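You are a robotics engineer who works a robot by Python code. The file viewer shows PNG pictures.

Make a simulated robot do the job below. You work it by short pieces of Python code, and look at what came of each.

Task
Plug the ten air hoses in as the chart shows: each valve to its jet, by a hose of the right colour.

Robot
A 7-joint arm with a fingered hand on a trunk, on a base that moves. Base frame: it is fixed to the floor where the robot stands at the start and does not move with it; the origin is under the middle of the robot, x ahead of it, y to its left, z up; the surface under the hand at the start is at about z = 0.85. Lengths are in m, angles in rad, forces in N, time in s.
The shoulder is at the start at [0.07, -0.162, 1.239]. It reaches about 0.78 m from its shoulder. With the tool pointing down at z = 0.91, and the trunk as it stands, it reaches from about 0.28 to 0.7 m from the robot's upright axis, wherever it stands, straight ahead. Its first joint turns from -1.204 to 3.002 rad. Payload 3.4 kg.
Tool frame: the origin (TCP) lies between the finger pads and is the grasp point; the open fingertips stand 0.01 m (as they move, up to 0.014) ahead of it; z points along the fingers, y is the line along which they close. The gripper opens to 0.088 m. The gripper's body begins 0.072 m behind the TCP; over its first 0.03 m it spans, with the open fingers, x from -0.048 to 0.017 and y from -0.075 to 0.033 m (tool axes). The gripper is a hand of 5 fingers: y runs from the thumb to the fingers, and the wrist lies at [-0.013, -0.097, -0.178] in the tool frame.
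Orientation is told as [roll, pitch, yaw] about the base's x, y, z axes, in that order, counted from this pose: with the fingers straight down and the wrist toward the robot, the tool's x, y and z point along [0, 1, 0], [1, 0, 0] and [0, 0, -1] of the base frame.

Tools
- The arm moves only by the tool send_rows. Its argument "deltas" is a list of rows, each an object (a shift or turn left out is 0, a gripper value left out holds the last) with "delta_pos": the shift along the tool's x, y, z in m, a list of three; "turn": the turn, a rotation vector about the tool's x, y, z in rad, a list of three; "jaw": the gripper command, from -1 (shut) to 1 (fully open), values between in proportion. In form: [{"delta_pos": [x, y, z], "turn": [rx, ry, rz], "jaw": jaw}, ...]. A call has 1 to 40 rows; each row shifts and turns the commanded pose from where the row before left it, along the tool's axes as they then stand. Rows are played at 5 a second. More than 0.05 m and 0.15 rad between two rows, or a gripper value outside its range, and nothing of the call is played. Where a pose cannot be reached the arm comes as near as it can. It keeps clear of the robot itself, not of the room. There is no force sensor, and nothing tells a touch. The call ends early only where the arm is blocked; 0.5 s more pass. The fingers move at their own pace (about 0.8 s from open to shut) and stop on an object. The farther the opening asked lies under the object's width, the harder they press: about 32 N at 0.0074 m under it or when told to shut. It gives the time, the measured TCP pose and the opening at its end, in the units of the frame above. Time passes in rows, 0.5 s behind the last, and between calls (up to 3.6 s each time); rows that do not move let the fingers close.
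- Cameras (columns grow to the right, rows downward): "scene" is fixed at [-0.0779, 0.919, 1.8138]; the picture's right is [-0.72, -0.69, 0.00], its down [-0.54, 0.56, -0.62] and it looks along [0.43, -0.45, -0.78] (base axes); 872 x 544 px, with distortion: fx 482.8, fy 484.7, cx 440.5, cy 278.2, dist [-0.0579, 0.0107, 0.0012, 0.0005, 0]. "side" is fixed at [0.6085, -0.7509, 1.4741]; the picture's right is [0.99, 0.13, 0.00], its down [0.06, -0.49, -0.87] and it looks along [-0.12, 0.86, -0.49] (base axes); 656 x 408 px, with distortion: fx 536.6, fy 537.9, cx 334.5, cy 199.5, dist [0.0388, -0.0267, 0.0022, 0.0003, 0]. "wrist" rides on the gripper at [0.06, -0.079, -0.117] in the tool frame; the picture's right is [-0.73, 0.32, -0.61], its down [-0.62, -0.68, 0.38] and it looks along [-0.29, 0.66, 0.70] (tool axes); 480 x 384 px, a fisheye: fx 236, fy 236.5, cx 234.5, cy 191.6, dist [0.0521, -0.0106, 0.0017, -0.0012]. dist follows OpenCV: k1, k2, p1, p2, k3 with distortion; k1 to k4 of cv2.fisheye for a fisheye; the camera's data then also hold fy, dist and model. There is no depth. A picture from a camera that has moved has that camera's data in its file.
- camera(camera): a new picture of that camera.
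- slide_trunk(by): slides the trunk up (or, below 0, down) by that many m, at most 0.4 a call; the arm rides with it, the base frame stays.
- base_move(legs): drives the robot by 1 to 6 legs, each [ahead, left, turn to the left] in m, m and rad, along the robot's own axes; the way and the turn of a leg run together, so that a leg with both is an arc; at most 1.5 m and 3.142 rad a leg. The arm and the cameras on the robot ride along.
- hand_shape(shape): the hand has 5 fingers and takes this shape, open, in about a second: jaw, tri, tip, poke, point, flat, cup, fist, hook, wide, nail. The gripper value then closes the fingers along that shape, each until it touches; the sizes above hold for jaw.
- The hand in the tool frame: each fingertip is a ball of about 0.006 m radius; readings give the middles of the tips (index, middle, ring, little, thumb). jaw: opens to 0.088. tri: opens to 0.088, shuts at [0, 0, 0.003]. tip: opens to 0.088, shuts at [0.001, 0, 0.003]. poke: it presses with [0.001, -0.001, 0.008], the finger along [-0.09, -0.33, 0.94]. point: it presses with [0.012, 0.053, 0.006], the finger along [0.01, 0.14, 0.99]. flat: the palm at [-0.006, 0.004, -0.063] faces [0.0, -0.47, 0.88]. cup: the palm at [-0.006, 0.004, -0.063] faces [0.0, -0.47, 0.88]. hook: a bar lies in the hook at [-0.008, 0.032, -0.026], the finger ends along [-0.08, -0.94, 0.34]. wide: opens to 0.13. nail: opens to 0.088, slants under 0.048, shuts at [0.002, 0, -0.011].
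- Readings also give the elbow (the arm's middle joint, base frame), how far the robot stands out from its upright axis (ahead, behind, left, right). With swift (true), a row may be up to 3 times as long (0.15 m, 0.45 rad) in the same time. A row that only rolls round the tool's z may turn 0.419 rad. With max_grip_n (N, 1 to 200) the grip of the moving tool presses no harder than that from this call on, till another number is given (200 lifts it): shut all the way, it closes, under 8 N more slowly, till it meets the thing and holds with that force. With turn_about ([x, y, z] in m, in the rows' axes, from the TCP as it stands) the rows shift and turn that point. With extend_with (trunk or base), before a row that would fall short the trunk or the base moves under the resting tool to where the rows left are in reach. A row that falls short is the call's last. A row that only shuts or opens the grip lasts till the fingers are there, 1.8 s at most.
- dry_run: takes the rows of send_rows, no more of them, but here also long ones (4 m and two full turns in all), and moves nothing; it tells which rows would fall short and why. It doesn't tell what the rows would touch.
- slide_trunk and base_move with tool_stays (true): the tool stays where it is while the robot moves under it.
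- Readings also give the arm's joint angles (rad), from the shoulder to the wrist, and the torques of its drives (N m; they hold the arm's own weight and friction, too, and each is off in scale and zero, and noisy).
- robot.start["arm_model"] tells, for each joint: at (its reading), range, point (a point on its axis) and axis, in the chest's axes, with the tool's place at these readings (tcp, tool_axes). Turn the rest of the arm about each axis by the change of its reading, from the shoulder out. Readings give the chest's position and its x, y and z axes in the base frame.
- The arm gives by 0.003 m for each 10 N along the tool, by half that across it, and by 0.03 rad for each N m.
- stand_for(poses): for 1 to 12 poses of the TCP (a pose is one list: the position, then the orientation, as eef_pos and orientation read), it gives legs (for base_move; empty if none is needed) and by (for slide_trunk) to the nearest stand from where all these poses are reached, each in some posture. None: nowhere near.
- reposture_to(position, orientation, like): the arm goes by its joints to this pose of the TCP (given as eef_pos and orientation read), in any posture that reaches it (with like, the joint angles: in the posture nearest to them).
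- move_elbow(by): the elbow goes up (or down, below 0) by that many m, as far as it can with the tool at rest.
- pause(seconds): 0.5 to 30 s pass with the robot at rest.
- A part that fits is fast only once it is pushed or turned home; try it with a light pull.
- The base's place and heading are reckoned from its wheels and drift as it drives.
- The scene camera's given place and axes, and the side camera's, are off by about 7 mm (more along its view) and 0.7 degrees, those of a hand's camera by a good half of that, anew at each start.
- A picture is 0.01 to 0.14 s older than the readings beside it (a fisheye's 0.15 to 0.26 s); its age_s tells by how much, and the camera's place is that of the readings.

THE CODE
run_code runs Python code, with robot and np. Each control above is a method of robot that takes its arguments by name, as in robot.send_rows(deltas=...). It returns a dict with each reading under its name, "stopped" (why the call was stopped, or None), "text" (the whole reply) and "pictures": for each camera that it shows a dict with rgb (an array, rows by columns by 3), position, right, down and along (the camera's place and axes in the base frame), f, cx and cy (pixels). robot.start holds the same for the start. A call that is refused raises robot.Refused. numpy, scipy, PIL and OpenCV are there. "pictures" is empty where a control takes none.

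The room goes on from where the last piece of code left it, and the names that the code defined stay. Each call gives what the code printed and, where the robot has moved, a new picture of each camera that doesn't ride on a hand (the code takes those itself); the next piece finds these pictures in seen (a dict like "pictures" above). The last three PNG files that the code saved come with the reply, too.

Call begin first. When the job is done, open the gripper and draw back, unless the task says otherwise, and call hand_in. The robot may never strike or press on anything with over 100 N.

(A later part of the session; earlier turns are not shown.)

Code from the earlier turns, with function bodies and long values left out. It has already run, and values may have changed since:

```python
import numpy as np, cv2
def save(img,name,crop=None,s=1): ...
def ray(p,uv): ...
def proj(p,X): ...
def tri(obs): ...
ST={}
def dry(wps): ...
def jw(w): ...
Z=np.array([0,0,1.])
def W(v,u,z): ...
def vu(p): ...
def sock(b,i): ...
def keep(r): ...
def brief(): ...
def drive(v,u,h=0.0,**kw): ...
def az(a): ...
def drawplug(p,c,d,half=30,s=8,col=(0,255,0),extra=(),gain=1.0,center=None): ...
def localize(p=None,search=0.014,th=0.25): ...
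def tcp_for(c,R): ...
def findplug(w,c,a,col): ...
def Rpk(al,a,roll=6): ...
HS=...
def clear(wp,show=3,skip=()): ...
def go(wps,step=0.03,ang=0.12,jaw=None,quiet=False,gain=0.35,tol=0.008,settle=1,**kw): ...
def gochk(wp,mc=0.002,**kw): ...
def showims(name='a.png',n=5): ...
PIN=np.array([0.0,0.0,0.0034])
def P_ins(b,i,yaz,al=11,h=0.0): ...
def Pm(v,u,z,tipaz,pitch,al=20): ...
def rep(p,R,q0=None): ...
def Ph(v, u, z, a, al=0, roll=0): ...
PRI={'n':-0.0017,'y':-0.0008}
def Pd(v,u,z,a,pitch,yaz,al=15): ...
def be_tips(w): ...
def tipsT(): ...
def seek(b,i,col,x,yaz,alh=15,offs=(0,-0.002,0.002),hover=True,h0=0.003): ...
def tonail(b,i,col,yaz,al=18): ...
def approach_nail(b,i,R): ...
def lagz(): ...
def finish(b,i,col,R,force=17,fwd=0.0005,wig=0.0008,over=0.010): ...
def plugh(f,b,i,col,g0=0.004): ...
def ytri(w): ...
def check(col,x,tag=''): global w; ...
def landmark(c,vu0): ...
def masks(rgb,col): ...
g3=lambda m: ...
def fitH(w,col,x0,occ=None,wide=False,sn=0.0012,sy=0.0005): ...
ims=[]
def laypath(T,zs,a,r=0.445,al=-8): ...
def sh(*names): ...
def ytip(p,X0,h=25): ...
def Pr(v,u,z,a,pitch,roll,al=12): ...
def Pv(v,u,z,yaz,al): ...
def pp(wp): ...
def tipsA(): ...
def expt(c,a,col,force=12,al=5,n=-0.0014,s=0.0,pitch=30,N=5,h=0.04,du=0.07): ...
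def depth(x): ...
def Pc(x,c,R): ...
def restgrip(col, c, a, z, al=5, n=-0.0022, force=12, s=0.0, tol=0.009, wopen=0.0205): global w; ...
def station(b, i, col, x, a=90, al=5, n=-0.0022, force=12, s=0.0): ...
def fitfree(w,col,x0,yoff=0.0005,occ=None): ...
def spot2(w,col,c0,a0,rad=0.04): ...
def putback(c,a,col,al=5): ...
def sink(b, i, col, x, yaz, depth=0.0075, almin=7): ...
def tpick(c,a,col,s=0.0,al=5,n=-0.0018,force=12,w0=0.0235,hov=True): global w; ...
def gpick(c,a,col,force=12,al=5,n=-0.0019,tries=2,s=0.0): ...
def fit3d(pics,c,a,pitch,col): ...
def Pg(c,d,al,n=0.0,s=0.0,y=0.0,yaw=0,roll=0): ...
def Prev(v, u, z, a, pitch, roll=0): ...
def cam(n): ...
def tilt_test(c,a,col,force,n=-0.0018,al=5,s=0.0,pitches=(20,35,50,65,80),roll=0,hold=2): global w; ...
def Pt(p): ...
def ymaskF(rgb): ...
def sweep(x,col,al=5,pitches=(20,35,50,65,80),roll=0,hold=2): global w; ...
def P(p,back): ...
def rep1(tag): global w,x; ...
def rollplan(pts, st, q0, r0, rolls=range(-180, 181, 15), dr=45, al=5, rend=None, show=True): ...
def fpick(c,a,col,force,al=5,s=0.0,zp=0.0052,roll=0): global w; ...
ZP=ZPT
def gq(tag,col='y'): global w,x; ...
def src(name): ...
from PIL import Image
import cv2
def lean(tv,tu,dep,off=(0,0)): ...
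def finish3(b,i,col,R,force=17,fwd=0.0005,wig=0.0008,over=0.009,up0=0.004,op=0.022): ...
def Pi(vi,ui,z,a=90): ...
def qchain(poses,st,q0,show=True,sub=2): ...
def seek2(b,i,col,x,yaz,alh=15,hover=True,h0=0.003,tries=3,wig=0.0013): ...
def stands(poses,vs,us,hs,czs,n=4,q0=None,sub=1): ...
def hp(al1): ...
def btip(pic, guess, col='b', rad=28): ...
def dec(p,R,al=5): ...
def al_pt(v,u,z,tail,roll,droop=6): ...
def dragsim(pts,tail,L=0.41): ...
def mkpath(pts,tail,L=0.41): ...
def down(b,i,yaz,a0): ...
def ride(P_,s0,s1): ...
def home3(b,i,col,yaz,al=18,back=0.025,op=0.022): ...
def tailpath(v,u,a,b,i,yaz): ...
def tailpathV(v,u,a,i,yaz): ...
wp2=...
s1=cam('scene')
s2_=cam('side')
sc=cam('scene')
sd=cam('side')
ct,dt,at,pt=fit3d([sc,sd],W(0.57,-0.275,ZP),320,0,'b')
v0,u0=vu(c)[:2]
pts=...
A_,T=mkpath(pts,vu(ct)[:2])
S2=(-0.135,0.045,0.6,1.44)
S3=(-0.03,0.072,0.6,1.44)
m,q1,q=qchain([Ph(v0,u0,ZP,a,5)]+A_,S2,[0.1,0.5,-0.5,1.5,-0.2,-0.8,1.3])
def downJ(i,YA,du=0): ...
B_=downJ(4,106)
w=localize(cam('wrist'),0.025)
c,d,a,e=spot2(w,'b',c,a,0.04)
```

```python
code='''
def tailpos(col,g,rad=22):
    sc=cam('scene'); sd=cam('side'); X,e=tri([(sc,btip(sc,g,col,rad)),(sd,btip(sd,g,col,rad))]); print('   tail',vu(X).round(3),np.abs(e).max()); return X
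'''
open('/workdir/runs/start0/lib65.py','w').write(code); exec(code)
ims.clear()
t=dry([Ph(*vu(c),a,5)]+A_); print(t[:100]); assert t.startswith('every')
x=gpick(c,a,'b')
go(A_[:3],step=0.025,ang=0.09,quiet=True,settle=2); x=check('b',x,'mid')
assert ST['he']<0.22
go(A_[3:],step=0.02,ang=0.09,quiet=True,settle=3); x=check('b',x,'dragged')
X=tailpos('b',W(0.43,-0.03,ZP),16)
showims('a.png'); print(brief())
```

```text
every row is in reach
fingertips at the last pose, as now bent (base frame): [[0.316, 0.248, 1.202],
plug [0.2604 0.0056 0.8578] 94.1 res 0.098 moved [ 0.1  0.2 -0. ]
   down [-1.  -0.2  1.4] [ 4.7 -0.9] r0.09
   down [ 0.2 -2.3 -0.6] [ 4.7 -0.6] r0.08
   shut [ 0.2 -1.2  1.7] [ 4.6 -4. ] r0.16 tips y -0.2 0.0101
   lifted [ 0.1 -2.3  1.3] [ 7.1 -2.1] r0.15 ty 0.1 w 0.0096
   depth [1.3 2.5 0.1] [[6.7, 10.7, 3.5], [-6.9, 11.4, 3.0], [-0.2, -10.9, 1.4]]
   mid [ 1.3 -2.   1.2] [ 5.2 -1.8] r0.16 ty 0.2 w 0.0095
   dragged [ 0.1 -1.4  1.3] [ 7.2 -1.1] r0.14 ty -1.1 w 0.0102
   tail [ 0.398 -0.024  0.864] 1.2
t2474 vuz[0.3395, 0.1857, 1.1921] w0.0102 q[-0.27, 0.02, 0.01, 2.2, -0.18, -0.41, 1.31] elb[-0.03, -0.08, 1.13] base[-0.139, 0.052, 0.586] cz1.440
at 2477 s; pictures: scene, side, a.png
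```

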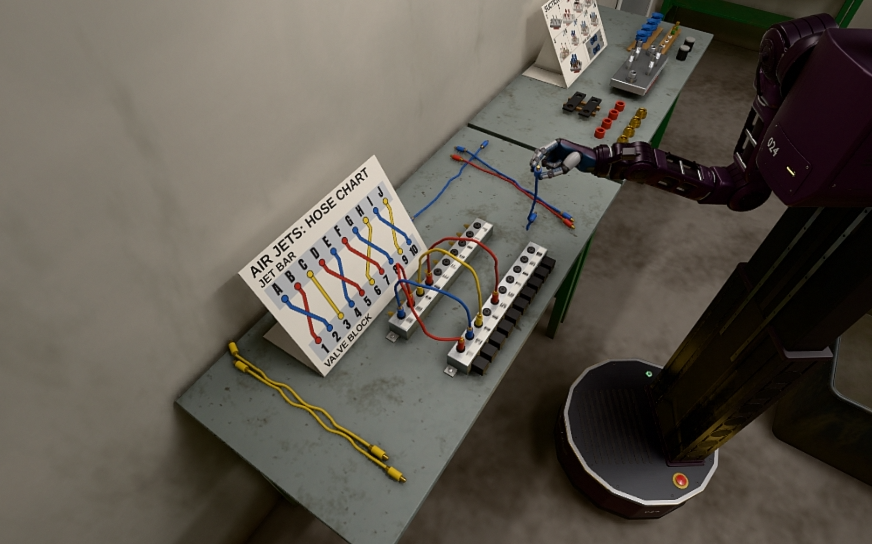

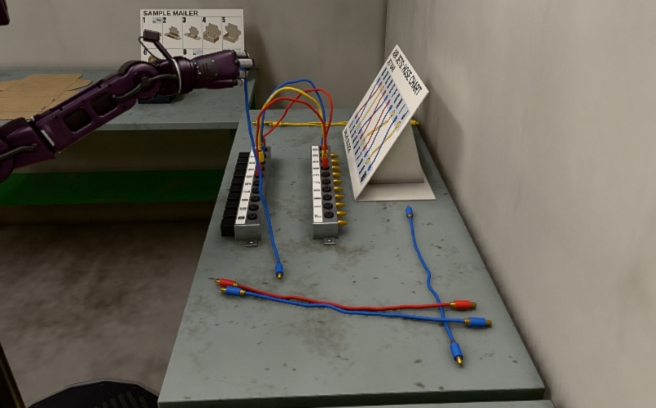

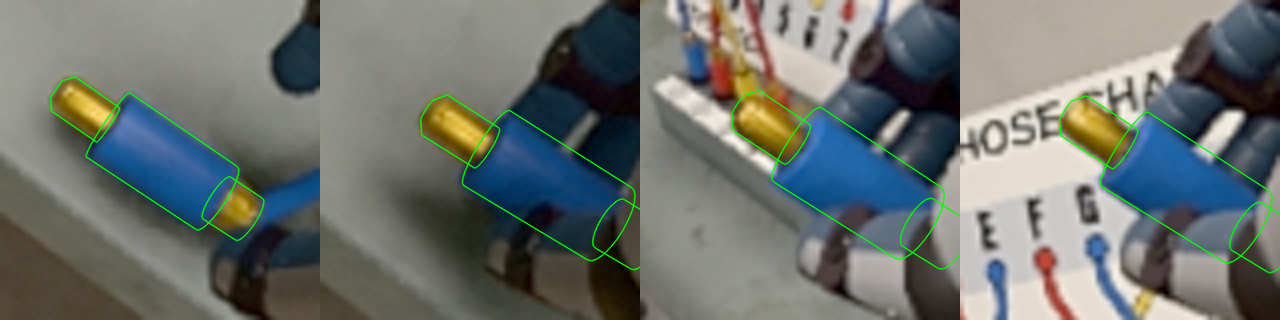

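```python
ims.clear()
PRI['y']=ytri(w)/1000+0.0004
x=check('b',x,'refit')
YA=105
B_=downJ(4,YA); B_[0]=Pr(0.48,0.245,1.19,80,-57,45,5); B_[1]=Pr(0.47,0.237,1.125,82,-20,65,5); B_[2]=Pr(0.478,0.244,1.06,88,20,85,5)
drive(*S3[:3])
t=dry(B_+[P_ins(1,4,YA,15,0.01)]); print(t[:200]); assert t.startswith('every')
go(B_,step=0.025,ang=0.1,quiet=True,settle=2)
PRI['y']=0.5*PRI['y']+0.5*(ytri(cam('wrist'))/1000+0.0004)
x=check('b',x,'pitched'); ok=False
if ST['he']<0.22 and x[3]>np.radians(-8):
    ok,x=seek2(1,4,'b',x,YA,alh=15)
    print(ok)
    if ok: d,x=sink(1,4,'b',x,YA,almin=13)
showims('a.png'); print(brief())
```

```text
refit [ 0.4 -3.1  0.1] [ 7.1 -0.7] r0.15 ty -1.1 w 0.0102
drive t2479 vuz[0.4469, 0.2113, 1.1899] w0.0085 q[-0.27, 0.02, 0.01, 2.2, -0.18, -0.4, 1.31] elb[0.08, -0.06, 1.14] base[-0.031, 0.068, 0.606] cz1.442 
every row is in reach
fingertips at the last pose, as now bent (base frame): [[0.437, 0.397, 0.914], [0.441, 0.4, 0.93], [0.399, 0.365, 0.957], [0.397, 0.364, 0.968], [0.448, 0.379, 0.923]]
   pitched [ 0.2 -1.8  0.4] [ 3.7 -0.4] r0.14 ty 0.1 w 0.0077
   hover [-0.9 -2.   0.4] [ 6.9 -1. ] r0.14 ray 0.5 side -1.5 z 12.9 tilt [-7. -3.] 82 [ 1.2 -1.3 -0.2]
   servo [-0.8 -1.8  0.2] [ 5.7 -1. ] r0.15 ray -0.1 side -1.3 z 5.3 tilt [-9. -3.] 82 [ 2.4 -0.2 -0.3]
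   servo [-0.8 -1.8  0.3] [ 6.  -0.7] r0.16 ray 0.0 side -0.2 z 2.8 tilt [-9. -3.] 79 [ 3.4 -0.4 -0.4]
   tap [-0.6 -1.7  0.3] [ 6.1 -1. ] r0.16 ray 0.2 side -0.5 z -1.3 tilt [-8. -3.] 81 [ 1.7 -0.5  0.5]
   slide [-0.8 -1.8  0.3] [ 5.7 -0.9] r0.16 ray -0.1 side -0.7 z -2.2 tilt [-9. -3.] 51 [ 1.7 -1.1  0.8]
      F [-1. -1. -5.]
True
   sunk [-3.3 -1.4  0.1] [12.  -2.3] r0.17 tip [-1.6  0.5 -5.8] F [-1. -0. -9.] lag [-0.7  0.6  3.8]
t2501 vuz[0.5004, 0.3071, 0.9133] w0.0097 q[0.49, 0.13, -1.1, 0.4, -2.26, -0.69, 1.67] elb[0.26, 0.05, 1.17] base[-0.031, 0.067, 0.606] cz1.442
at 2501 s; pictures: scene, side, a.png
```

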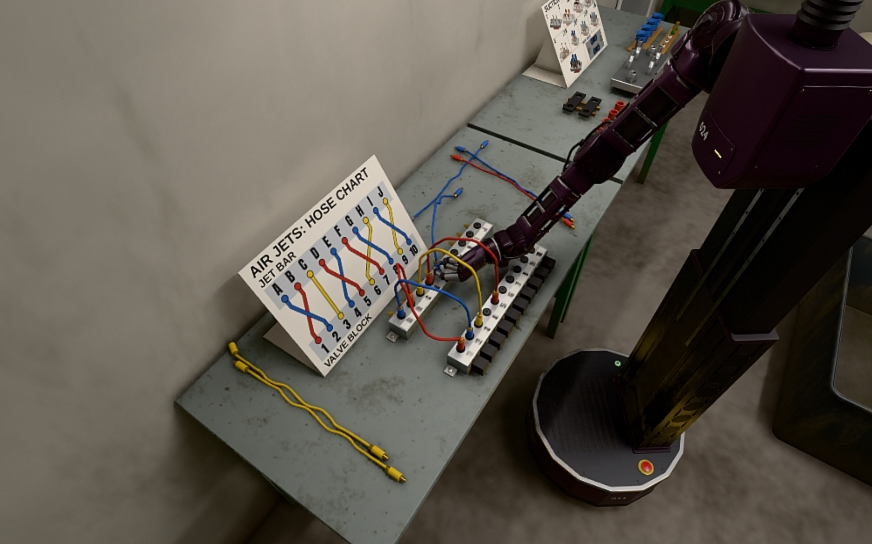

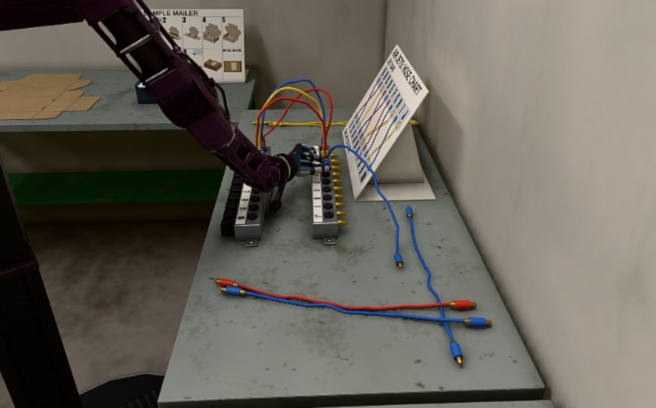

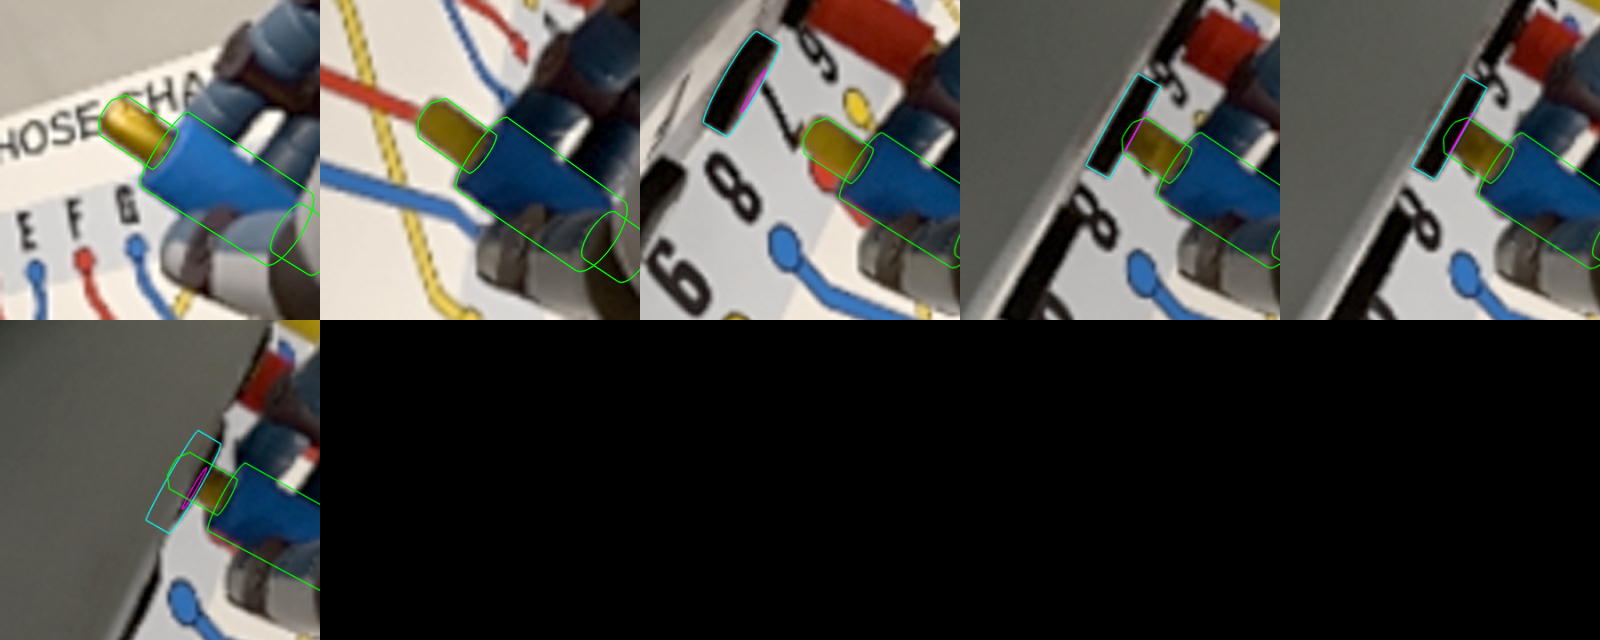

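```python
code=open('/workdir/runs/start0/lib64.py').read().replace("p1=ST['p']; go([(p1-0.001*Z+wig*az(40),R),(p1-0.002*Z-wig*az(40),R),(p1-0.003*Z,R)],step=0.004,quiet=True,gain=0,settle=3)","p1=ST['p']; yv=R[:,1]; go([(p1+o*yv+f_*zh-dz*Z,R) for o,f_,dz in ((-0.003,0,0),(-0.003,0,0),(0,0.002,0.0005),(0.003,0,0.0005),(0.003,0,0.0005),(0,-0.002,0.001),(0,0,0.001))],step=0.005,quiet=True,gain=0,settle=3)").replace("or rel[0]<-0.005: break","or rel[0]<-0.0065: break")
open('/workdir/runs/start0/lib66.py','w').write(code); exec(code)
ims.clear()
print(home3(1,4,'b',107))
showims('a.png'); print(brief())
```

```text
open t2504.1 gap 5.8 r0.19 brass 73 rel [ 4.7 -0.8  3.6] F [-0. -1.  1.] [[7.9, 16.2, 3.6], [-0.4, -17.0, 3.0]] 81
   push lag 5.5 t2509.0 gap 0.4 r0.17 brass 0 rel [ 0.9 -2.7  1.3] F [  2.  -2. -13.] [[9.8, 6.6, 3.3], [-3.6, -12.2, 1.4]] 59
   pull lag -0.9 t2511.1 gap 0.6 r0.19 brass 1 rel [ 4.9 -1.3  3.1] F [ 2. -1.  2.] [[10.1, 7.5, 2.7], [3.5, -12.7, 1.9]] 76
   free t2516.1 gap 0.3 r0.13 brass 0 rel [16.6  1.2 32.4] F [-3. -0.  2.] [[8.3, 16.6, 3.8], [1.3, -17.5, 2.2]] 88
True
t2516 vuz[0.4765, 0.2979, 0.936] w0.0226 q[0.27, 0.31, -0.81, 1.03, -2.14, -0.32, 1.3] elb[0.25, -0.03, 1.15] base[-0.03, 0.067, 0.606] cz1.441
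at 2516 s; pictures: scene, side, a.png
```

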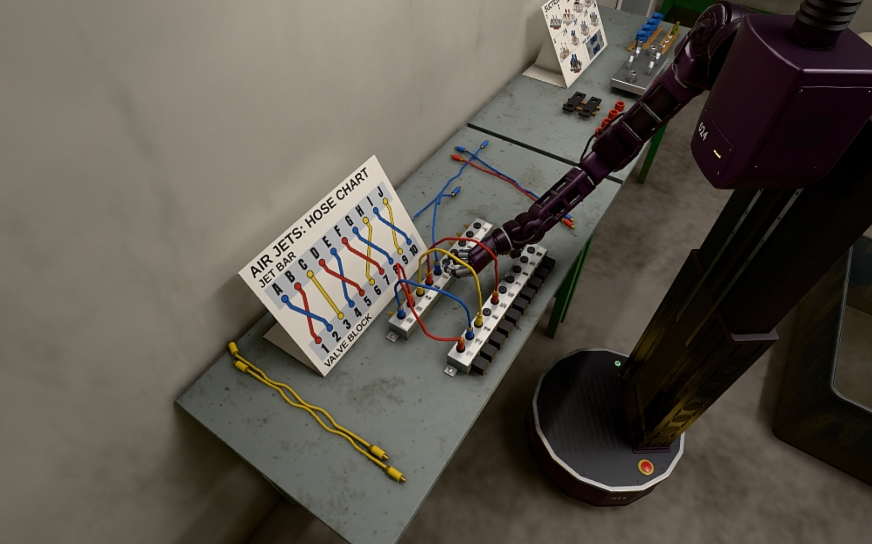

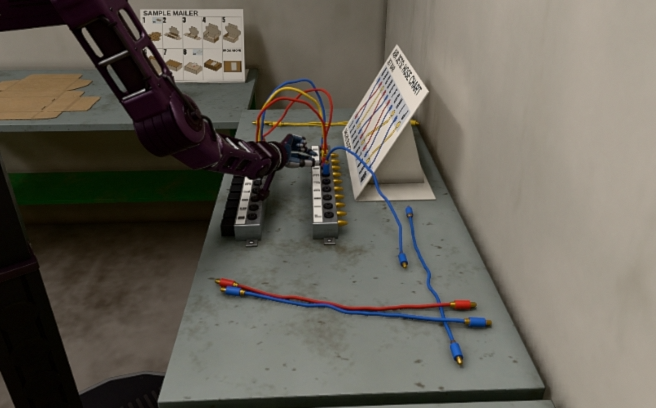

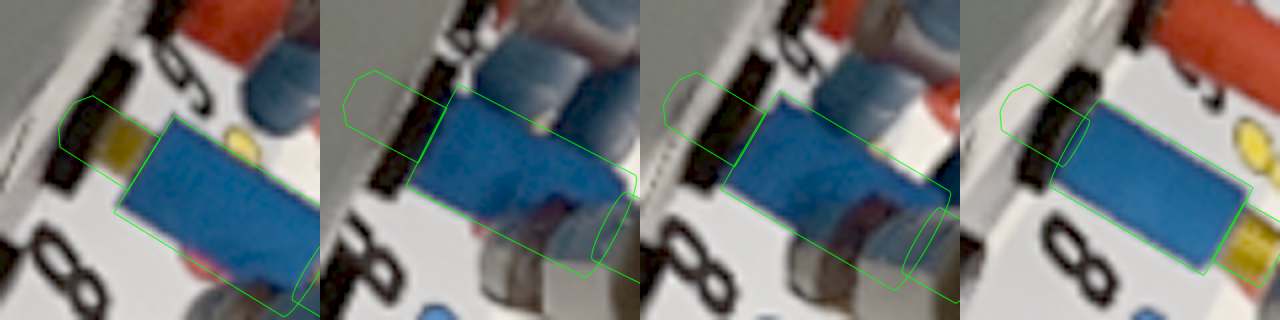

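```python
wp=[(ST['p']-0.03*az(45)+0.015*Z,ST['R']),Pv(0.42,0.20,1.0,108,20),Pv(0.42,0.12,1.08,110,30)]
gochk(wp,quiet=True,settle=2)
sc=cam('scene'); sd=cam('side')
c,d,a,pt=fit3d([sc,sd],W(0.655,0.0,ZP),275,0,'b'); v0,u0=vu(c)[:2]
mv=[Ph(v0,u0,ZP,a-180,0),Ph(v0-0.005,u0+0.008,0.90,a-180,8),Ph(0.60,-0.005,0.93,95,10),Ph(0.50,-0.02,0.93,85,10),Ph(0.435,-0.015,0.90,85,8),Ph(0.43,-0.02,ZP,85,0)]
o=stands(mv,[0.0,0.03],[-0.04,0.05],[0.4,0.6,0.9],[1.36,1.44])
```

```text
fit3d [0.643  0.0008 0.8595] [271.3   2.5] r0.13
[0.03 0.05 0.6  1.44] [0.78, 0.84, 0.81, 0.55, 0.51, 0.48] [ 0.3  0.6 -0.5  0.8  0.2 -0.5  1. ] [-0.4  0.6 -0.4  1.6 -0.4 -0.9  1.5]
[0.03 0.05 0.4  1.44] [0.54, 0.84, 0.77, 0.52, 0.48, 0.47] [ 0.6  0.4 -0.7  0.6  0.2 -0.5  0.9] [-0.2  0.5 -0.6  1.6 -0.3 -0.9  1.4]
[0.   0.05 0.6  1.44] [0.46, 0.89, 0.85, 0.59, 0.54, 0.5] [ 0.5  0.5 -0.6  0.5  0.3 -0.4  0.8] [-0.3  0.6 -0.4  1.6 -0.3 -0.9  1.5]
[0.   0.05 0.9  1.44] [0.71, 1.01, 0.79, 0.45, 0.43, 0.56] [ 0.1  0.8 -0.5  0.7  0.3 -0.4  1.1] [-0.6  0.5 -0.1  1.6 -0.3 -0.8  1.6]
at 2519 s; pictures: scene, side
```

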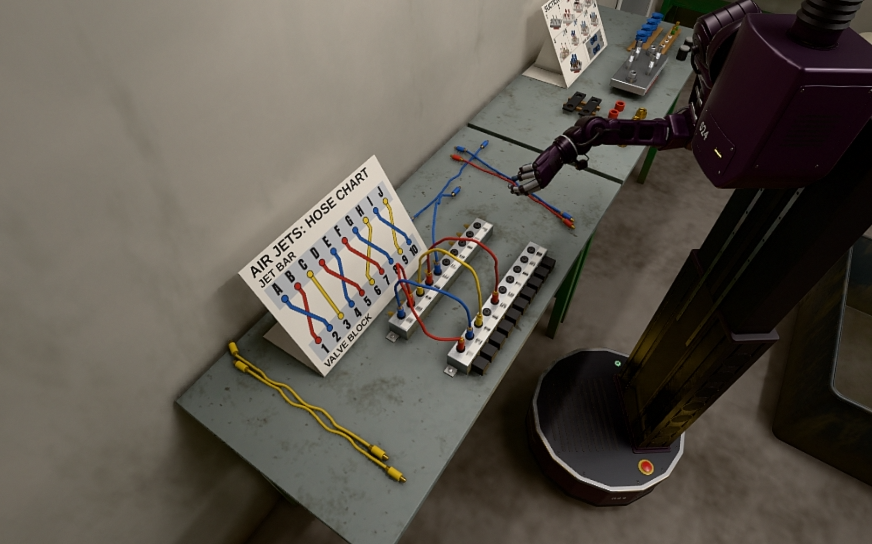

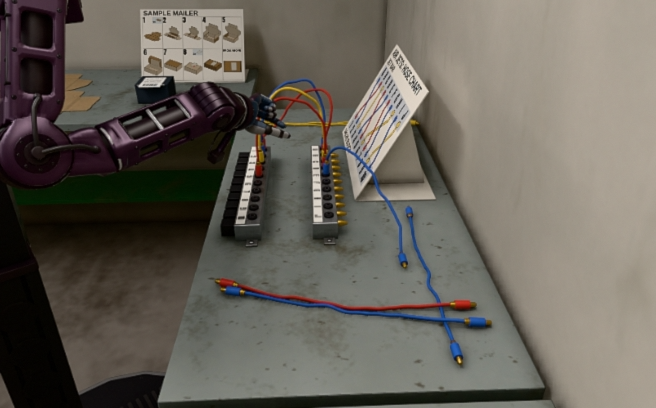

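```python
code='''
def lpick(c,a,col,rev=True,al=0,op=0.023,n=-0.0022,force=10):
    # plain pick of a lying plug, only to move it; rev: tool x points toward the hose
    ha=a-180 if rev else a; R=Rpk(al,ha,0)
    gochk([(tcp_for(c-0.014*az(ha)+0.03*Z,R),R,0.015)],step=0.03,quiet=True,settle=3,jaw=jw(0.027)); w=cam('wrist')
    c2,d2,a2,e=findplug(w,c,a,col); print('plug',vu(c2).round(4),round(a2,1),'res %.2f'%e); ims.append(drawplug(w,c2,az(a2),40,4,gain=1.4))
    assert e<0.2 and np.linalg.norm(c2-c)<0.014 and abs(a2-a)<20,'plug not where expected'
    c,a=c2,a2; ha=a-180 if rev else a; R=Rpk(al,ha,0)
    go([(tcp_for(c+0.016*Z,R),R),(tcp_for(c+0.008*Z,R),R)],step=0.01,jaw=jw(op),quiet=True,settle=1)
    go([(tcp_for(c+n*Z,R),R)],step=0.004,gain=0,quiet=True,settle=3)
    for k in range(2):
        dd=c+n*Z-(ST['mp']+ST['mR']@PIN)
        if abs(dd[2])<0.0006 and np.linalg.norm(dd)<0.002: break
        go([(ST['p']+dd*0.8,R)],step=0.004,gain=0,quiet=True,settle=3)
    keep(robot.send_rows(deltas=[{'jaw':-1},{'jaw':-1},{},{}],max_grip_n=5))
    go([(ST['p']+0.004*Z,R),(ST['p']+0.016*Z,R)],step=0.006,max_grip_n=force,quiet=True,settle=3,gain=0)
    w=cam('wrist'); ims.append(drawplug(w,w['tp']+w['tR']@PIN,az(a),40,4,gain=1.4)); T=tipsA(); print('   tips',T[[0,1,4]].tolist())
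    return c,a,T[1][1]-T[4][1]>16
def letgo(up=0.03):
    keep(robot.send_rows(deltas=[{'jaw':jw(v_)} for v_ in (0.013,0.018,0.023,0.026)]+[{}],max_grip_n=12))
    go([(ST['p']+up*Z,ST['R'])],step=0.01,quiet=True,settle=3)
'''
open('/workdir/runs/start0/lib67.py','w').write(code); exec(code)
ims.clear()
go([Pv(0.42,0.05,1.08,110,30)],quiet=True)
drive(0.02,0.05,0.7)
rep(*Ph(0.56,0.0,1.02,91,0),q0=[0.3,0.9,-0.7,1.5,0.2,-0.8,1.2])
go([Ph(0.60,0.0,0.95,91,0)],quiet=True,settle=3)
w=localize(cam('wrist'),0.025); c,d,a,e=spot2(w,'b',c,a,0.03)
c,a,ok=lpick(c,a,'b'); print(ok)
if ok:
    gochk(mv[1:-1],step=0.015,quiet=True,settle=3)
showims('a.png')
```

```text
drive t2522 vuz[0.4641, 0.0722, 1.0809] w0.0226 q[-0.69, 0.59, 0.25, 2.13, -1.78, 0.46, 1.07] elb[0.19, -0.26, 1.23] base[0.02, 0.049, 0.707] cz1.443 
like [ 0.11  1.27 -0.79  1.92  0.26 -1.04  1.69] 0.37
repost t2525 vuz[0.5611, -0.0, 1.0231] w0.0226 q[0.07, 1.25, -0.74, 1.94, 0.25, -1.07, 1.67] elb[0.39, -0.23, 1.33] base[0.02, 0.049, 0.707] cz1.443 
localize: too few sockets 0
spot [ 0.6448 -0.0003  0.8578] 270.7 r0.09 1621
plug [ 0.6449 -0.      0.8578] 270.7 res 0.09
   tips [[7.2, 13.0, 3.4], [-8.0, 10.7, 1.9], [0.2, -11.1, 2.2]]
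True
at 2541 s; pictures: scene, side, a.png
```

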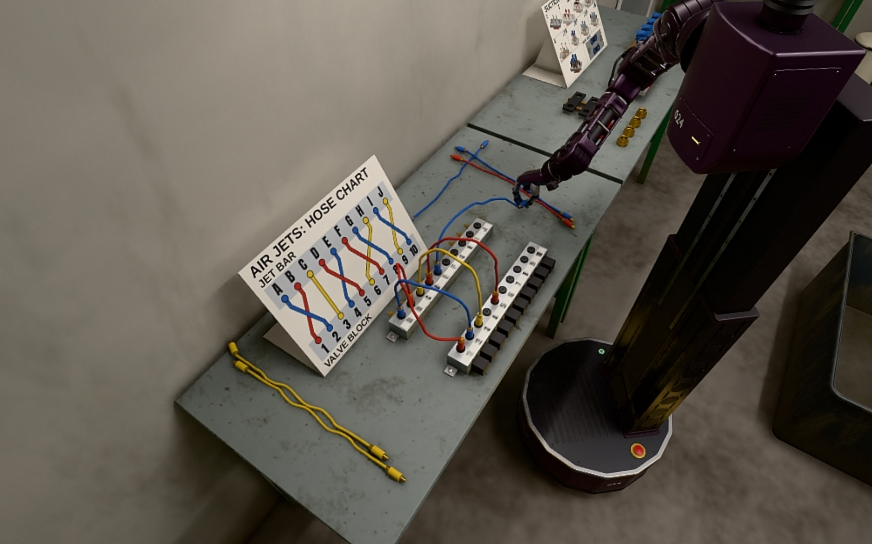

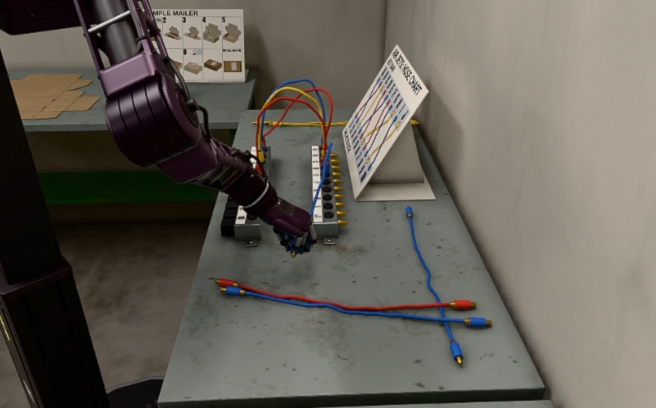

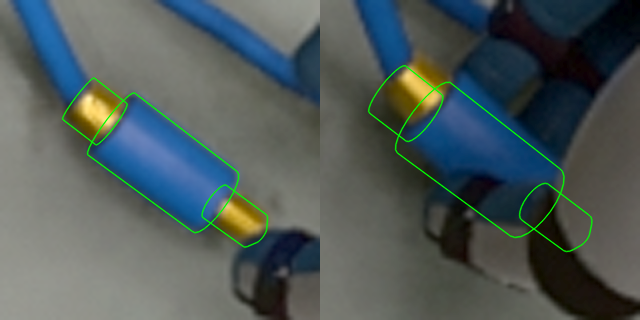

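```python
ims.clear()
gochk([Ph(0.405,-0.012,0.885,80,8),Ph(0.41,-0.02,ZP+0.0005,82,0)+(0.008,)],step=0.012,quiet=True,settle=2)
letgo(0.035)
w=localize(cam('wrist'),0.02); c,d,a,e=spot2(w,'b',W(0.41,-0.02,ZP),262,0.05)
save(w['rgb'],'a.png',None,2)
```

```text
localize n 2 good 2 shift [-1.1 -0.2  0.3] yaw -0.0039 tilt [ 0.0004 -0.    ] res 0.06
spot [ 0.4075 -0.0192  0.8578] 75.5 r0.20 1062
flip [ 0.4076 -0.0187  0.8578] 255.6 r0.09
at 2546 s; pictures: scene, side, a.png
```

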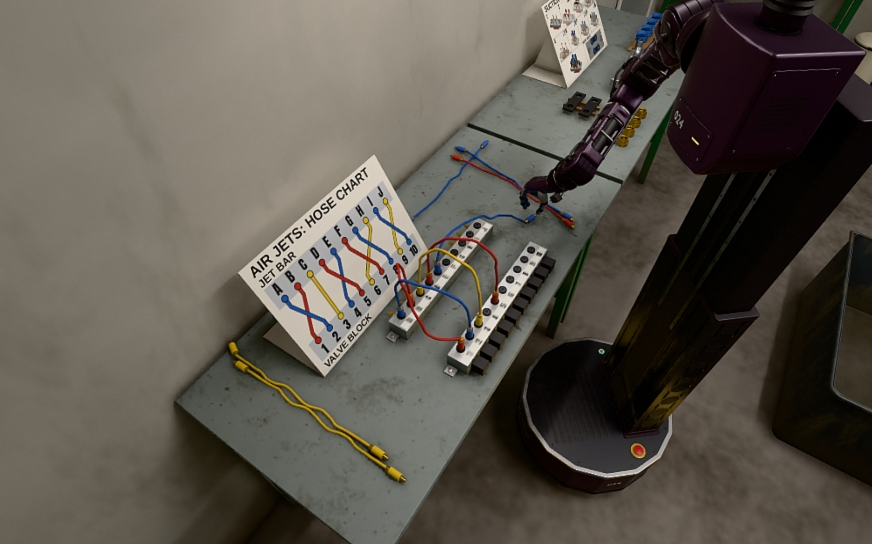

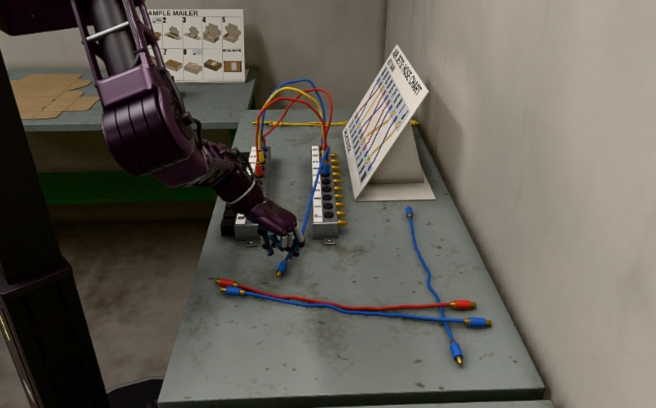

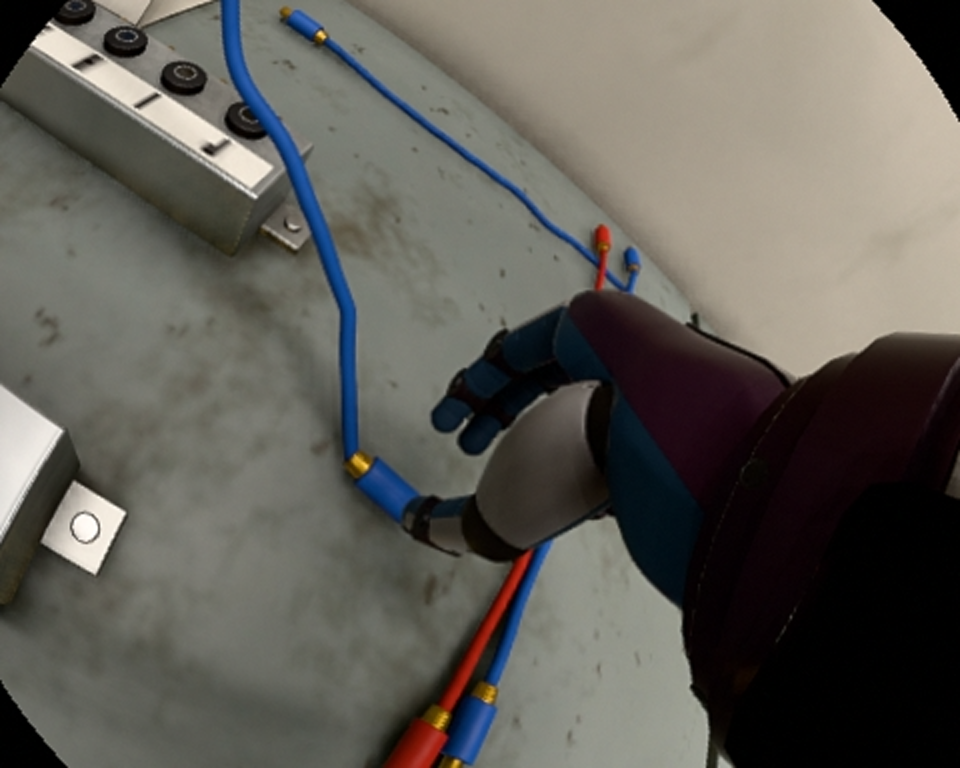

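```python
def tailpathN(v,u,a,i,yaz):
    s=vu(sock(0,i))
    return [Pm(v-0.003,u+0.025,0.905,(a+260)/2,42,5),Pd(v-0.02,u+0.09,0.97,255,68,150,7),Pd(0.345,(u+0.09+s[1]-0.09)/2,1.0,225,64,125,7),Pd(0.305,s[1]-0.09,1.02,200,64,108,7),Pd(0.30,s[1]-0.03,1.025,190,64,100,7),Pd(0.318,s[1],1.005,187,68,yaz,7),Pd(0.34,s[1],0.97,187,74,yaz,7)]
TP=tailpathN(*vu(c)[:2],a,3,97); full=[Ph(*vu(c),a,5)]+TP+[P_ins(0,3,97,15,0.01),P_ins(0,3,97,18,0.0)]
clear(full,5)
for ya in (92,95,98,101): 
    print(ya,end=' '); clear([P_ins(0,3,ya,18,0.01),P_ins(0,3,ya,18,0.0)],3)
print(HS)
o=stands(full,[-0.1,-0.05,0.0],[-0.04,0.02,0.08],[0.9,1.1,1.3],[1.44],q0=[0.3,1.2,-1.5,1.4,-1.1,0.8,0.7])
```

```text
clear [('plug0_4', -4, 'thip', '46/46'), ('plug0_2', 7, 'idip', '46/46'), ('vsock', 10, 'thip', '46/46'), ('valve', 15, 'idip', '46/46'), ('table', 15, 'thip', '0/46')]
92 clear [('plug0_4', -1, 'thip', '1/1'), ('plug0_2', 4, 'idip', '1/1'), ('vsock', 11, 'thip', '1/1')]
95 clear [('plug0_4', -3, 'thip', '1/1'), ('plug0_2', 5, 'idip', '1/1'), ('vsock', 10, 'thip', '1/1')]
98 clear [('plug0_4', -4, 'thip', '1/1'), ('plug0_2', 7, 'idip', '1/1'), ('vsock', 10, 'thip', '1/1')]
101 clear [('plug0_4', -6, 'thip', '1/1'), ('plug0_2', 9, 'idip', '1/1'), ('vsock', 10, 'thip', '1/1')]
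{'cam': ((0.06, -0.092, -0.133), 0.015), 'stalk': ((0.04, -0.08, -0.135), 0.008), 'flange': ((-0.013, -0.072, -0.143), 0.046), 'wrist': ((-0.013, -0.097, -0.178), 0.056), 'heel': ((-0.013, -0.045, -0.1), 0.034), 'palm': ((-0.012, -0.005, -0.08), 0.03), 'thb': ((0.003, -0.034, -0.06), 0.014), 'thmcp': ((0.002, -0.04, -0.039), 0.009), 'thip': ((0.002, -0.034, -0.011), 0.007), 'idip': ((0.003, 0.032, -0.012), 0.007), 'ipip': ((0.006, 0.044, -0.03), 0.008), 'imcp': ((0.012, 0.022, -0.072), 0.011), 'mdip': ((-0.008, 0.008, -0.025), 0.007), 'mpip': ((-0.008, 0.028, -0.026), 0.007), 'lpip': ((-0.037, 0.015, -0.036), 0.007), 'ldip': ((-0.034, -0.002, -0.04), 0.007), 'rpip': ((-0.023, 0.022, -0.028), 0.007), 'lmcp': ((-0.038, 0.012, -0.07), 0.011)}
[0.   0.02 0.9  1.44] [0.48, 0.58, 0.8, 0.46, 0.35, 0.43, 0.49, 0.53, 0.46, 0.46] [ 0.6  1.  -1.7  1.  -0.8  0.9  0.6] [ 0.1  0.1 -0.8  1.  -1.6 -0.8  0.7]
[ 0.   -0.04  0.9   1.44] [0.46, 0.66, 0.86, 0.5, 0.46, 0.44, 0.43, 0.44, 0.32, 0.32] [ 0.7  0.9 -1.8  1.  -0.8  0.9  0.8] [ 0.3 -0.1 -1.   0.7 -1.5 -0.9  0.8]
[-0.05 -0.04  1.1   1.44] [0.32, 0.47, 0.71, 0.52, 0.28, 0.17, 0.24, 0.33, 0.5, 0.54] [ 0.5  0.9 -1.7  0.7 -0.5  1.1  0.5] [ 0.3  0.1 -0.8  0.8  1.7  0.8 -2.4]
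[ 0.   -0.04  1.1   1.44] [0.54, 0.66, 0.62, 0.46, 0.31, 0.46, 0.48, 0.51, 0.44, 0.45] [ 0.4  1.  -1.6  1.  -0.7  0.9  0.7] [ 0.2  0.  -0.7  0.9 -1.5 -0.9  0.7]
at 2546 s; pictures: none, as the robot has not moved
```

```python
def onx(uv,x0):
    d=ray(w,np.array(uv,float)/2)@w['tR']; o_=(w['position']-w['tp'])@w['tR']; t=(x0-o_[0])/d[0]; return ((o_+t*d)*1000).round(1)
print(tipsA())
for n,uv,x0 in (('thumb tip',(418,520),0.0),('thumb ip',(425,520),0.0),('thumb mcp',(490,530),0.002),('idx tip',(447,415),0.007),('idx dip',(465,395),0.007),('idx pip',(497,348),0.008),('idx mcp',(580,320),0.010)):
    print(n,onx(uv,x0))
Image.fromarray(cv2.resize(w['rgb'][130:300,180:340],None,fx=6,fy=6,interpolation=cv2.INTER_CUBIC)).save('a.png')
for y,z in ((-0.019,0.002),(-0.02,-0.01),(-0.02,-0.02),(-0.03,-0.02),(-0.03,-0.03),(-0.04,-0.04)): print(y,z,((proj(w,w['tp']+w['tR']@[0,y,z])-[180,130])*6).round())
for y,z in ((0.018,0.003),(0.02,-0.01),(0.03,-0.01),(0.03,-0.02),(0.04,-0.03)): print(y,z,((proj(w,w['tp']+w['tR']@[0.007,y,z])-[180,130])*6).round())
```

```text
[[  7.1  18.9   4.1]
 [ -6.1  19.    3.4]
 [-20.7  -6.  -46.4]
 [-30.2  -7.4 -53.5]
 [ -0.4 -19.4   3.1]]
thumb tip [ -0.  -21.5   2.3]
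thumb ip [  0.  -22.5  -2.5]
thumb mcp [  2.  -34.7 -42.2]
idx tip [ 7.  19.4  1.9]
idx dip [ 7.  26.  -5.5]
idx pip [  8.   44.4 -16.6]
idx mcp [ 10.   21.8 -64.1]
-0.019 0.002 [185. 760.]
-0.02 -0.01 [244. 747.]
-0.02 -0.02 [302. 728.]
-0.03 -0.02 [267. 816.]
-0.03 -0.03 [333. 798.]
-0.04 -0.04 [370. 885.]
0.018 0.003 [252. 476.]
0.02 -0.01 [321. 427.]
0.03 -0.01 [348. 368.]
0.03 -0.02 [401. 335.]
0.04 -0.03 [481. 243.]
at 2546 s; pictures: a.png
```

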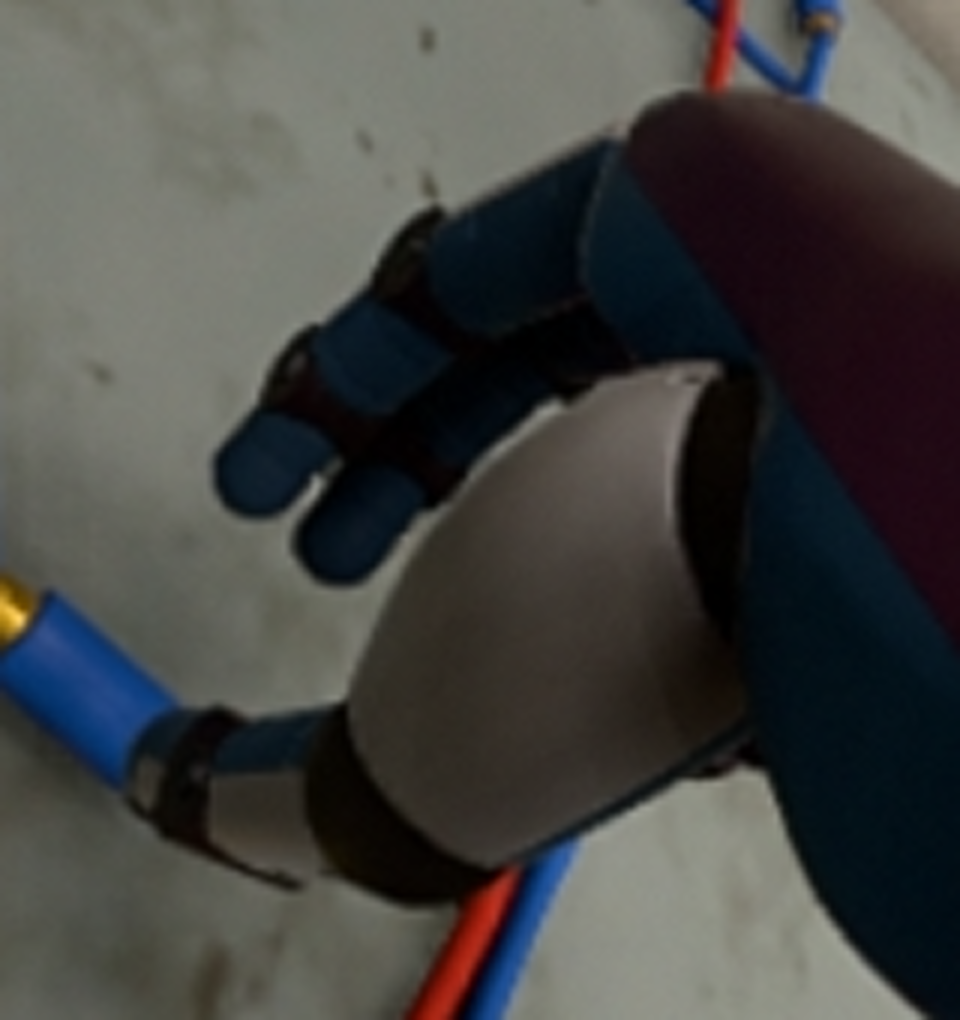

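```python
YA=92
TP=tailpathN(*vu(c)[:2],a,3,YA); full=[Ph(*vu(c),a,5)]+TP+[P_ins(0,3,YA,15,0.01),P_ins(0,3,YA,18,0.0)]
o=stands(full,[-0.03,0.0],[-0.02,0.02,0.06],[0.85,1.0,1.15],[1.44],q0=[0.6,1.0,-1.7,1.0,-0.8,0.9,0.6])
st=o[0][1]
go([Ph(0.43,-0.04,1.05,100,0)],quiet=True)
drive(*st[:3])
rep(*Ph(0.42,0.0,1.03,a-10,5),q0=o[0][2])
go([Ph(0.415,0.005,0.93,a,5)],quiet=True,settle=3,jaw=jw(0.027))
w=localize(cam('wrist'),0.025)
c,d,a,e=spot2(w,'b',c,a,0.04)
t=dry([Ph(*vu(c),a,5)]+TP+[P_ins(0,3,YA,15,0.01)]); print(t[:300])
save(w['rgb'],'a.png',None,2); print(brief())
```

```text
[0.   0.02 0.85 1.44] [0.46, 0.58, 0.84, 0.46, 0.39, 0.43, 0.43, 0.46, 0.38, 0.38] [ 0.6  0.9 -1.8  1.  -0.8  0.9  0.7] [ 0.2 -0.  -0.9  0.9 -1.6 -0.9  0.7]
[-0.03  0.02  0.85  1.44] [0.35, 0.47, 0.77, 0.51, 0.43, 0.44, 0.46, 0.49, 0.42, 0.42] [ 0.7  0.9 -1.8  0.8 -0.7  1.1  0.6] [ 0.2  0.  -0.8  0.9 -1.5 -0.9  0.7]
[-0.03 -0.02  1.    1.44] [0.4, 0.53, 0.78, 0.51, 0.37, 0.46, 0.46, 0.49, 0.41, 0.42] [ 0.6  0.9 -1.7  0.8 -0.7  1.   0.6] [ 0.2  0.  -0.7  0.8 -1.5 -0.9  0.8]
[-0.03  0.06  0.85  1.44] [0.35, 0.39, 0.65, 0.48, 0.41, 0.4, 0.48, 0.54, 0.49, 0.5] [ 0.6  0.9 -1.8  0.8 -0.7  1.1  0.5] [ 0.1  0.1 -0.8  1.1 -1.6 -0.8  0.7]
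drive t2550 vuz[0.4194, -0.0062, 1.0538] w0.0252 q[-0.63, 1.5, -0.46, 2.4, -0.13, -1.17, 2.03] elb[0.4, -0.24, 1.4] base[0.001, 0.019, 0.845] cz1.442 
like [ 0.95  1.39 -1.72  1.69 -1.02  1.01  1.2 ] 0.4
repost t2553 vuz[0.4214, 0.0011, 1.0333] w0.0252 q[0.85, 1.4, -1.6, 1.71, -1.06, 1.02, 1.24] elb[0.43, -0.19, 1.39] base[0.001, 0.019, 0.845] cz1.440 
localize n 3 good 3 shift [0.8 0.  0. ] yaw -0.0001 tilt [-0. -0.] res 0.02
spot [ 0.4086 -0.0187  0.8578] 254.8 r0.09 1724
every row is in reach
fingertips at the last pose, as now bent (base frame): [[0.273, 0.421, 0.912], [0.276, 0.423, 0.926], [0.237, 0.389, 0.952], [0.234, 0.387, 0.962], [0.281, 0.383, 0.919]]
t2555 vuz[0.4142, 0.0032, 0.9364] w0.0265 q[0.77, 1.13, -1.72, 1.39, -1.04, 0.96, 0.98] elb[0.44, -0.13, 1.32] base[0.002, 0.019, 0.845] cz1.440
at 2555 s; pictures: scene, side, a.png
```

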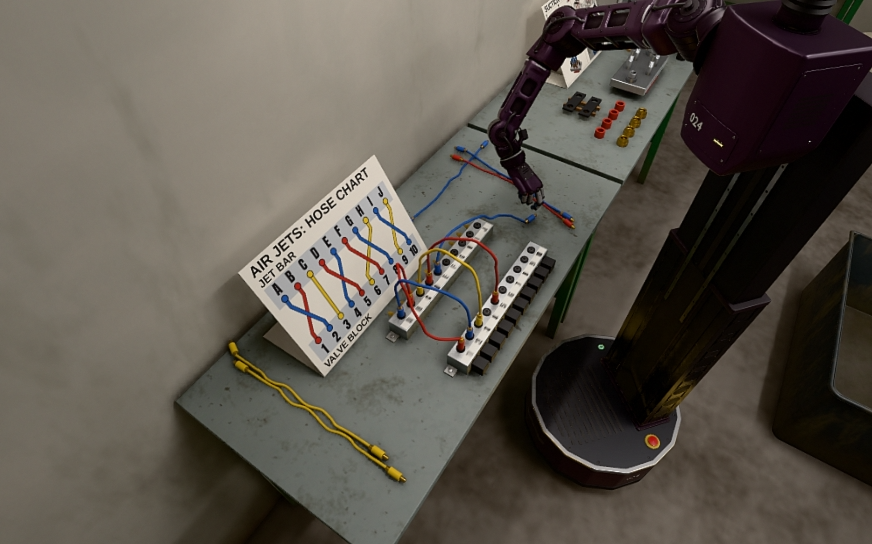

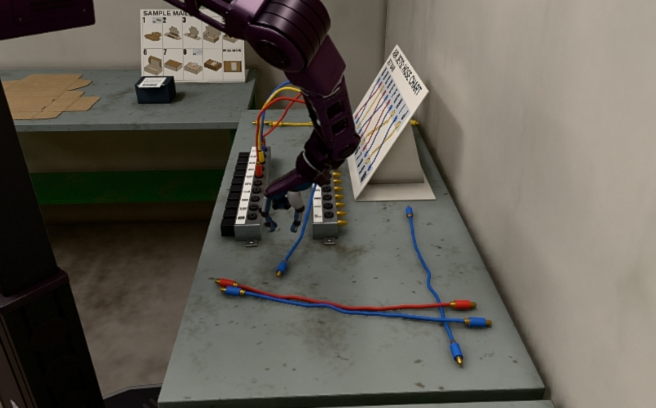

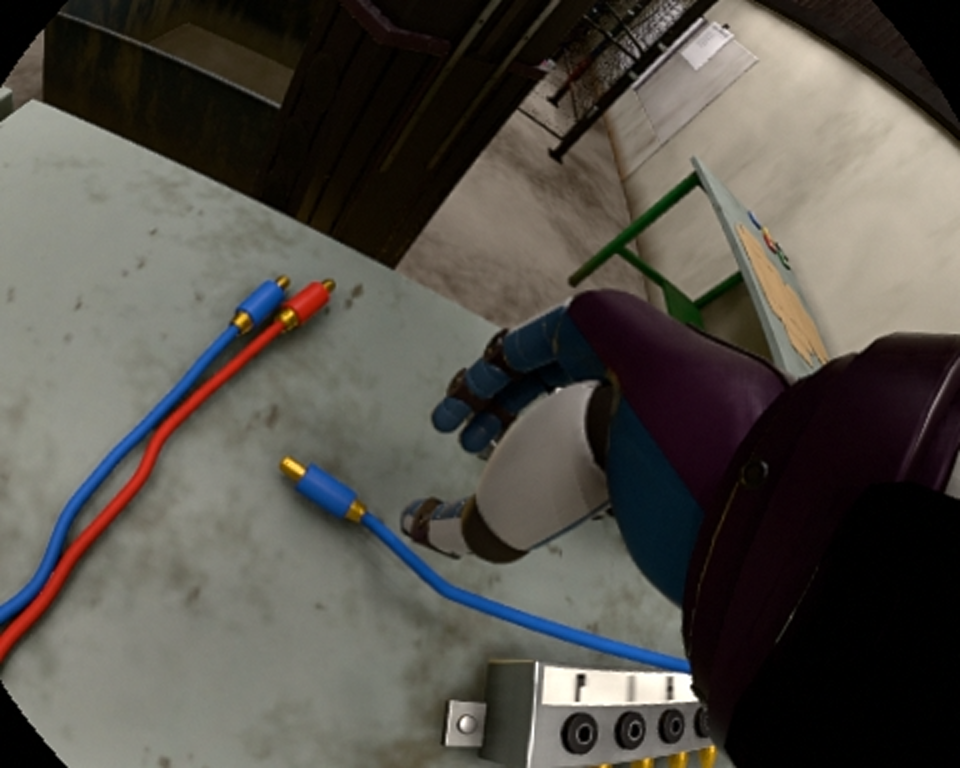

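```python
ims.clear()
x=gpick(c,a,'b')
PRI['y']=0.5*PRI['y']+0.5*(ytri(cam('wrist'))/1000+0.0004)
go(TP[:2],step=0.02,ang=0.09,quiet=True,settle=2); x=check('b',x,'p2')
assert ST['he']<0.22
go(TP[2:5],step=0.02,ang=0.09,quiet=True,settle=2); x=check('b',x,'p5'); s1=cam('scene'); s2_=cam('side')
assert ST['he']<0.22
go(TP[5:],step=0.012,ang=0.09,quiet=True,settle=2); x=check('b',x,'p7')
ok=False
if ST['he']<0.22 and x[3]>np.radians(-8):
    ok,x=seek2(0,3,'b',x,YA,alh=15)
    print(ok)
    if ok: d,x=sink(0,3,'b',x,YA,almin=12)
showims('a.png'); print(brief())
Image.fromarray(np.hstack([drawplug(k,W(0.40,0.33,0.98),None,80,3) for k in (s1,s2_)])).save('b.png')
```

```text
plug [ 0.4089 -0.0181  0.8578] 256.0 res 0.075 moved [ 0.3  0.5 -0. ]
   down [-0.3 -1.6 -0.6] [ 4.8 -0.8] r0.09
   shut [-0.7 -1.8  0.4] [ 4.9 -3.6] r0.11 tips y -1.0 0.0143
   lifted [-0.9 -2.2  0.1] [ 6.9 -2.3] r0.11 ty -1.0 w 0.0103
   depth [1.9 1.7 0.7] [[7.3, 9.9, 4.2], [-7.5, 10.6, 2.2], [-0.1, -12.2, 2.1]]
   p2 [-1.4 -2.  -0.2] [ 8.9 -2.4] r0.12 ty -1.2 w 0.0104
   p5 [-1.9 -1.4 -0.1] [10.4 -0.9] r0.15 ty -1.3 w 0.0104
   p7 [-2.2 -1.5 -0.1] [11.5 -1.7] r0.16 ty -1.1 w 0.0111
   hover [-2.1 -1.5 -0.1] [ 9.7 -1.4] r0.20 ray -0.9 side 0.9 z 10.8 tilt [-5. -0.] 93 [-0.1  0.  -0.8]
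   servo [-1.3 -1.7 -0. ] [ 8.4 -2.2] r0.23 ray -1.8 side 0.7 z 2.1 tilt [-7. -1.] 70 [0.6 0.3 0.2]
grip or fit not good
False
t2577 vuz[0.3424, 0.3448, 0.9212] w0.0112 q[0.17, -0.02, -0.9, 0.9, -1.58, -0.96, 0.71] elb[0.2, 0.03, 1.14] base[0.002, 0.019, 0.845] cz1.441
at 2577 s; pictures: scene, side, a.png, b.png
```

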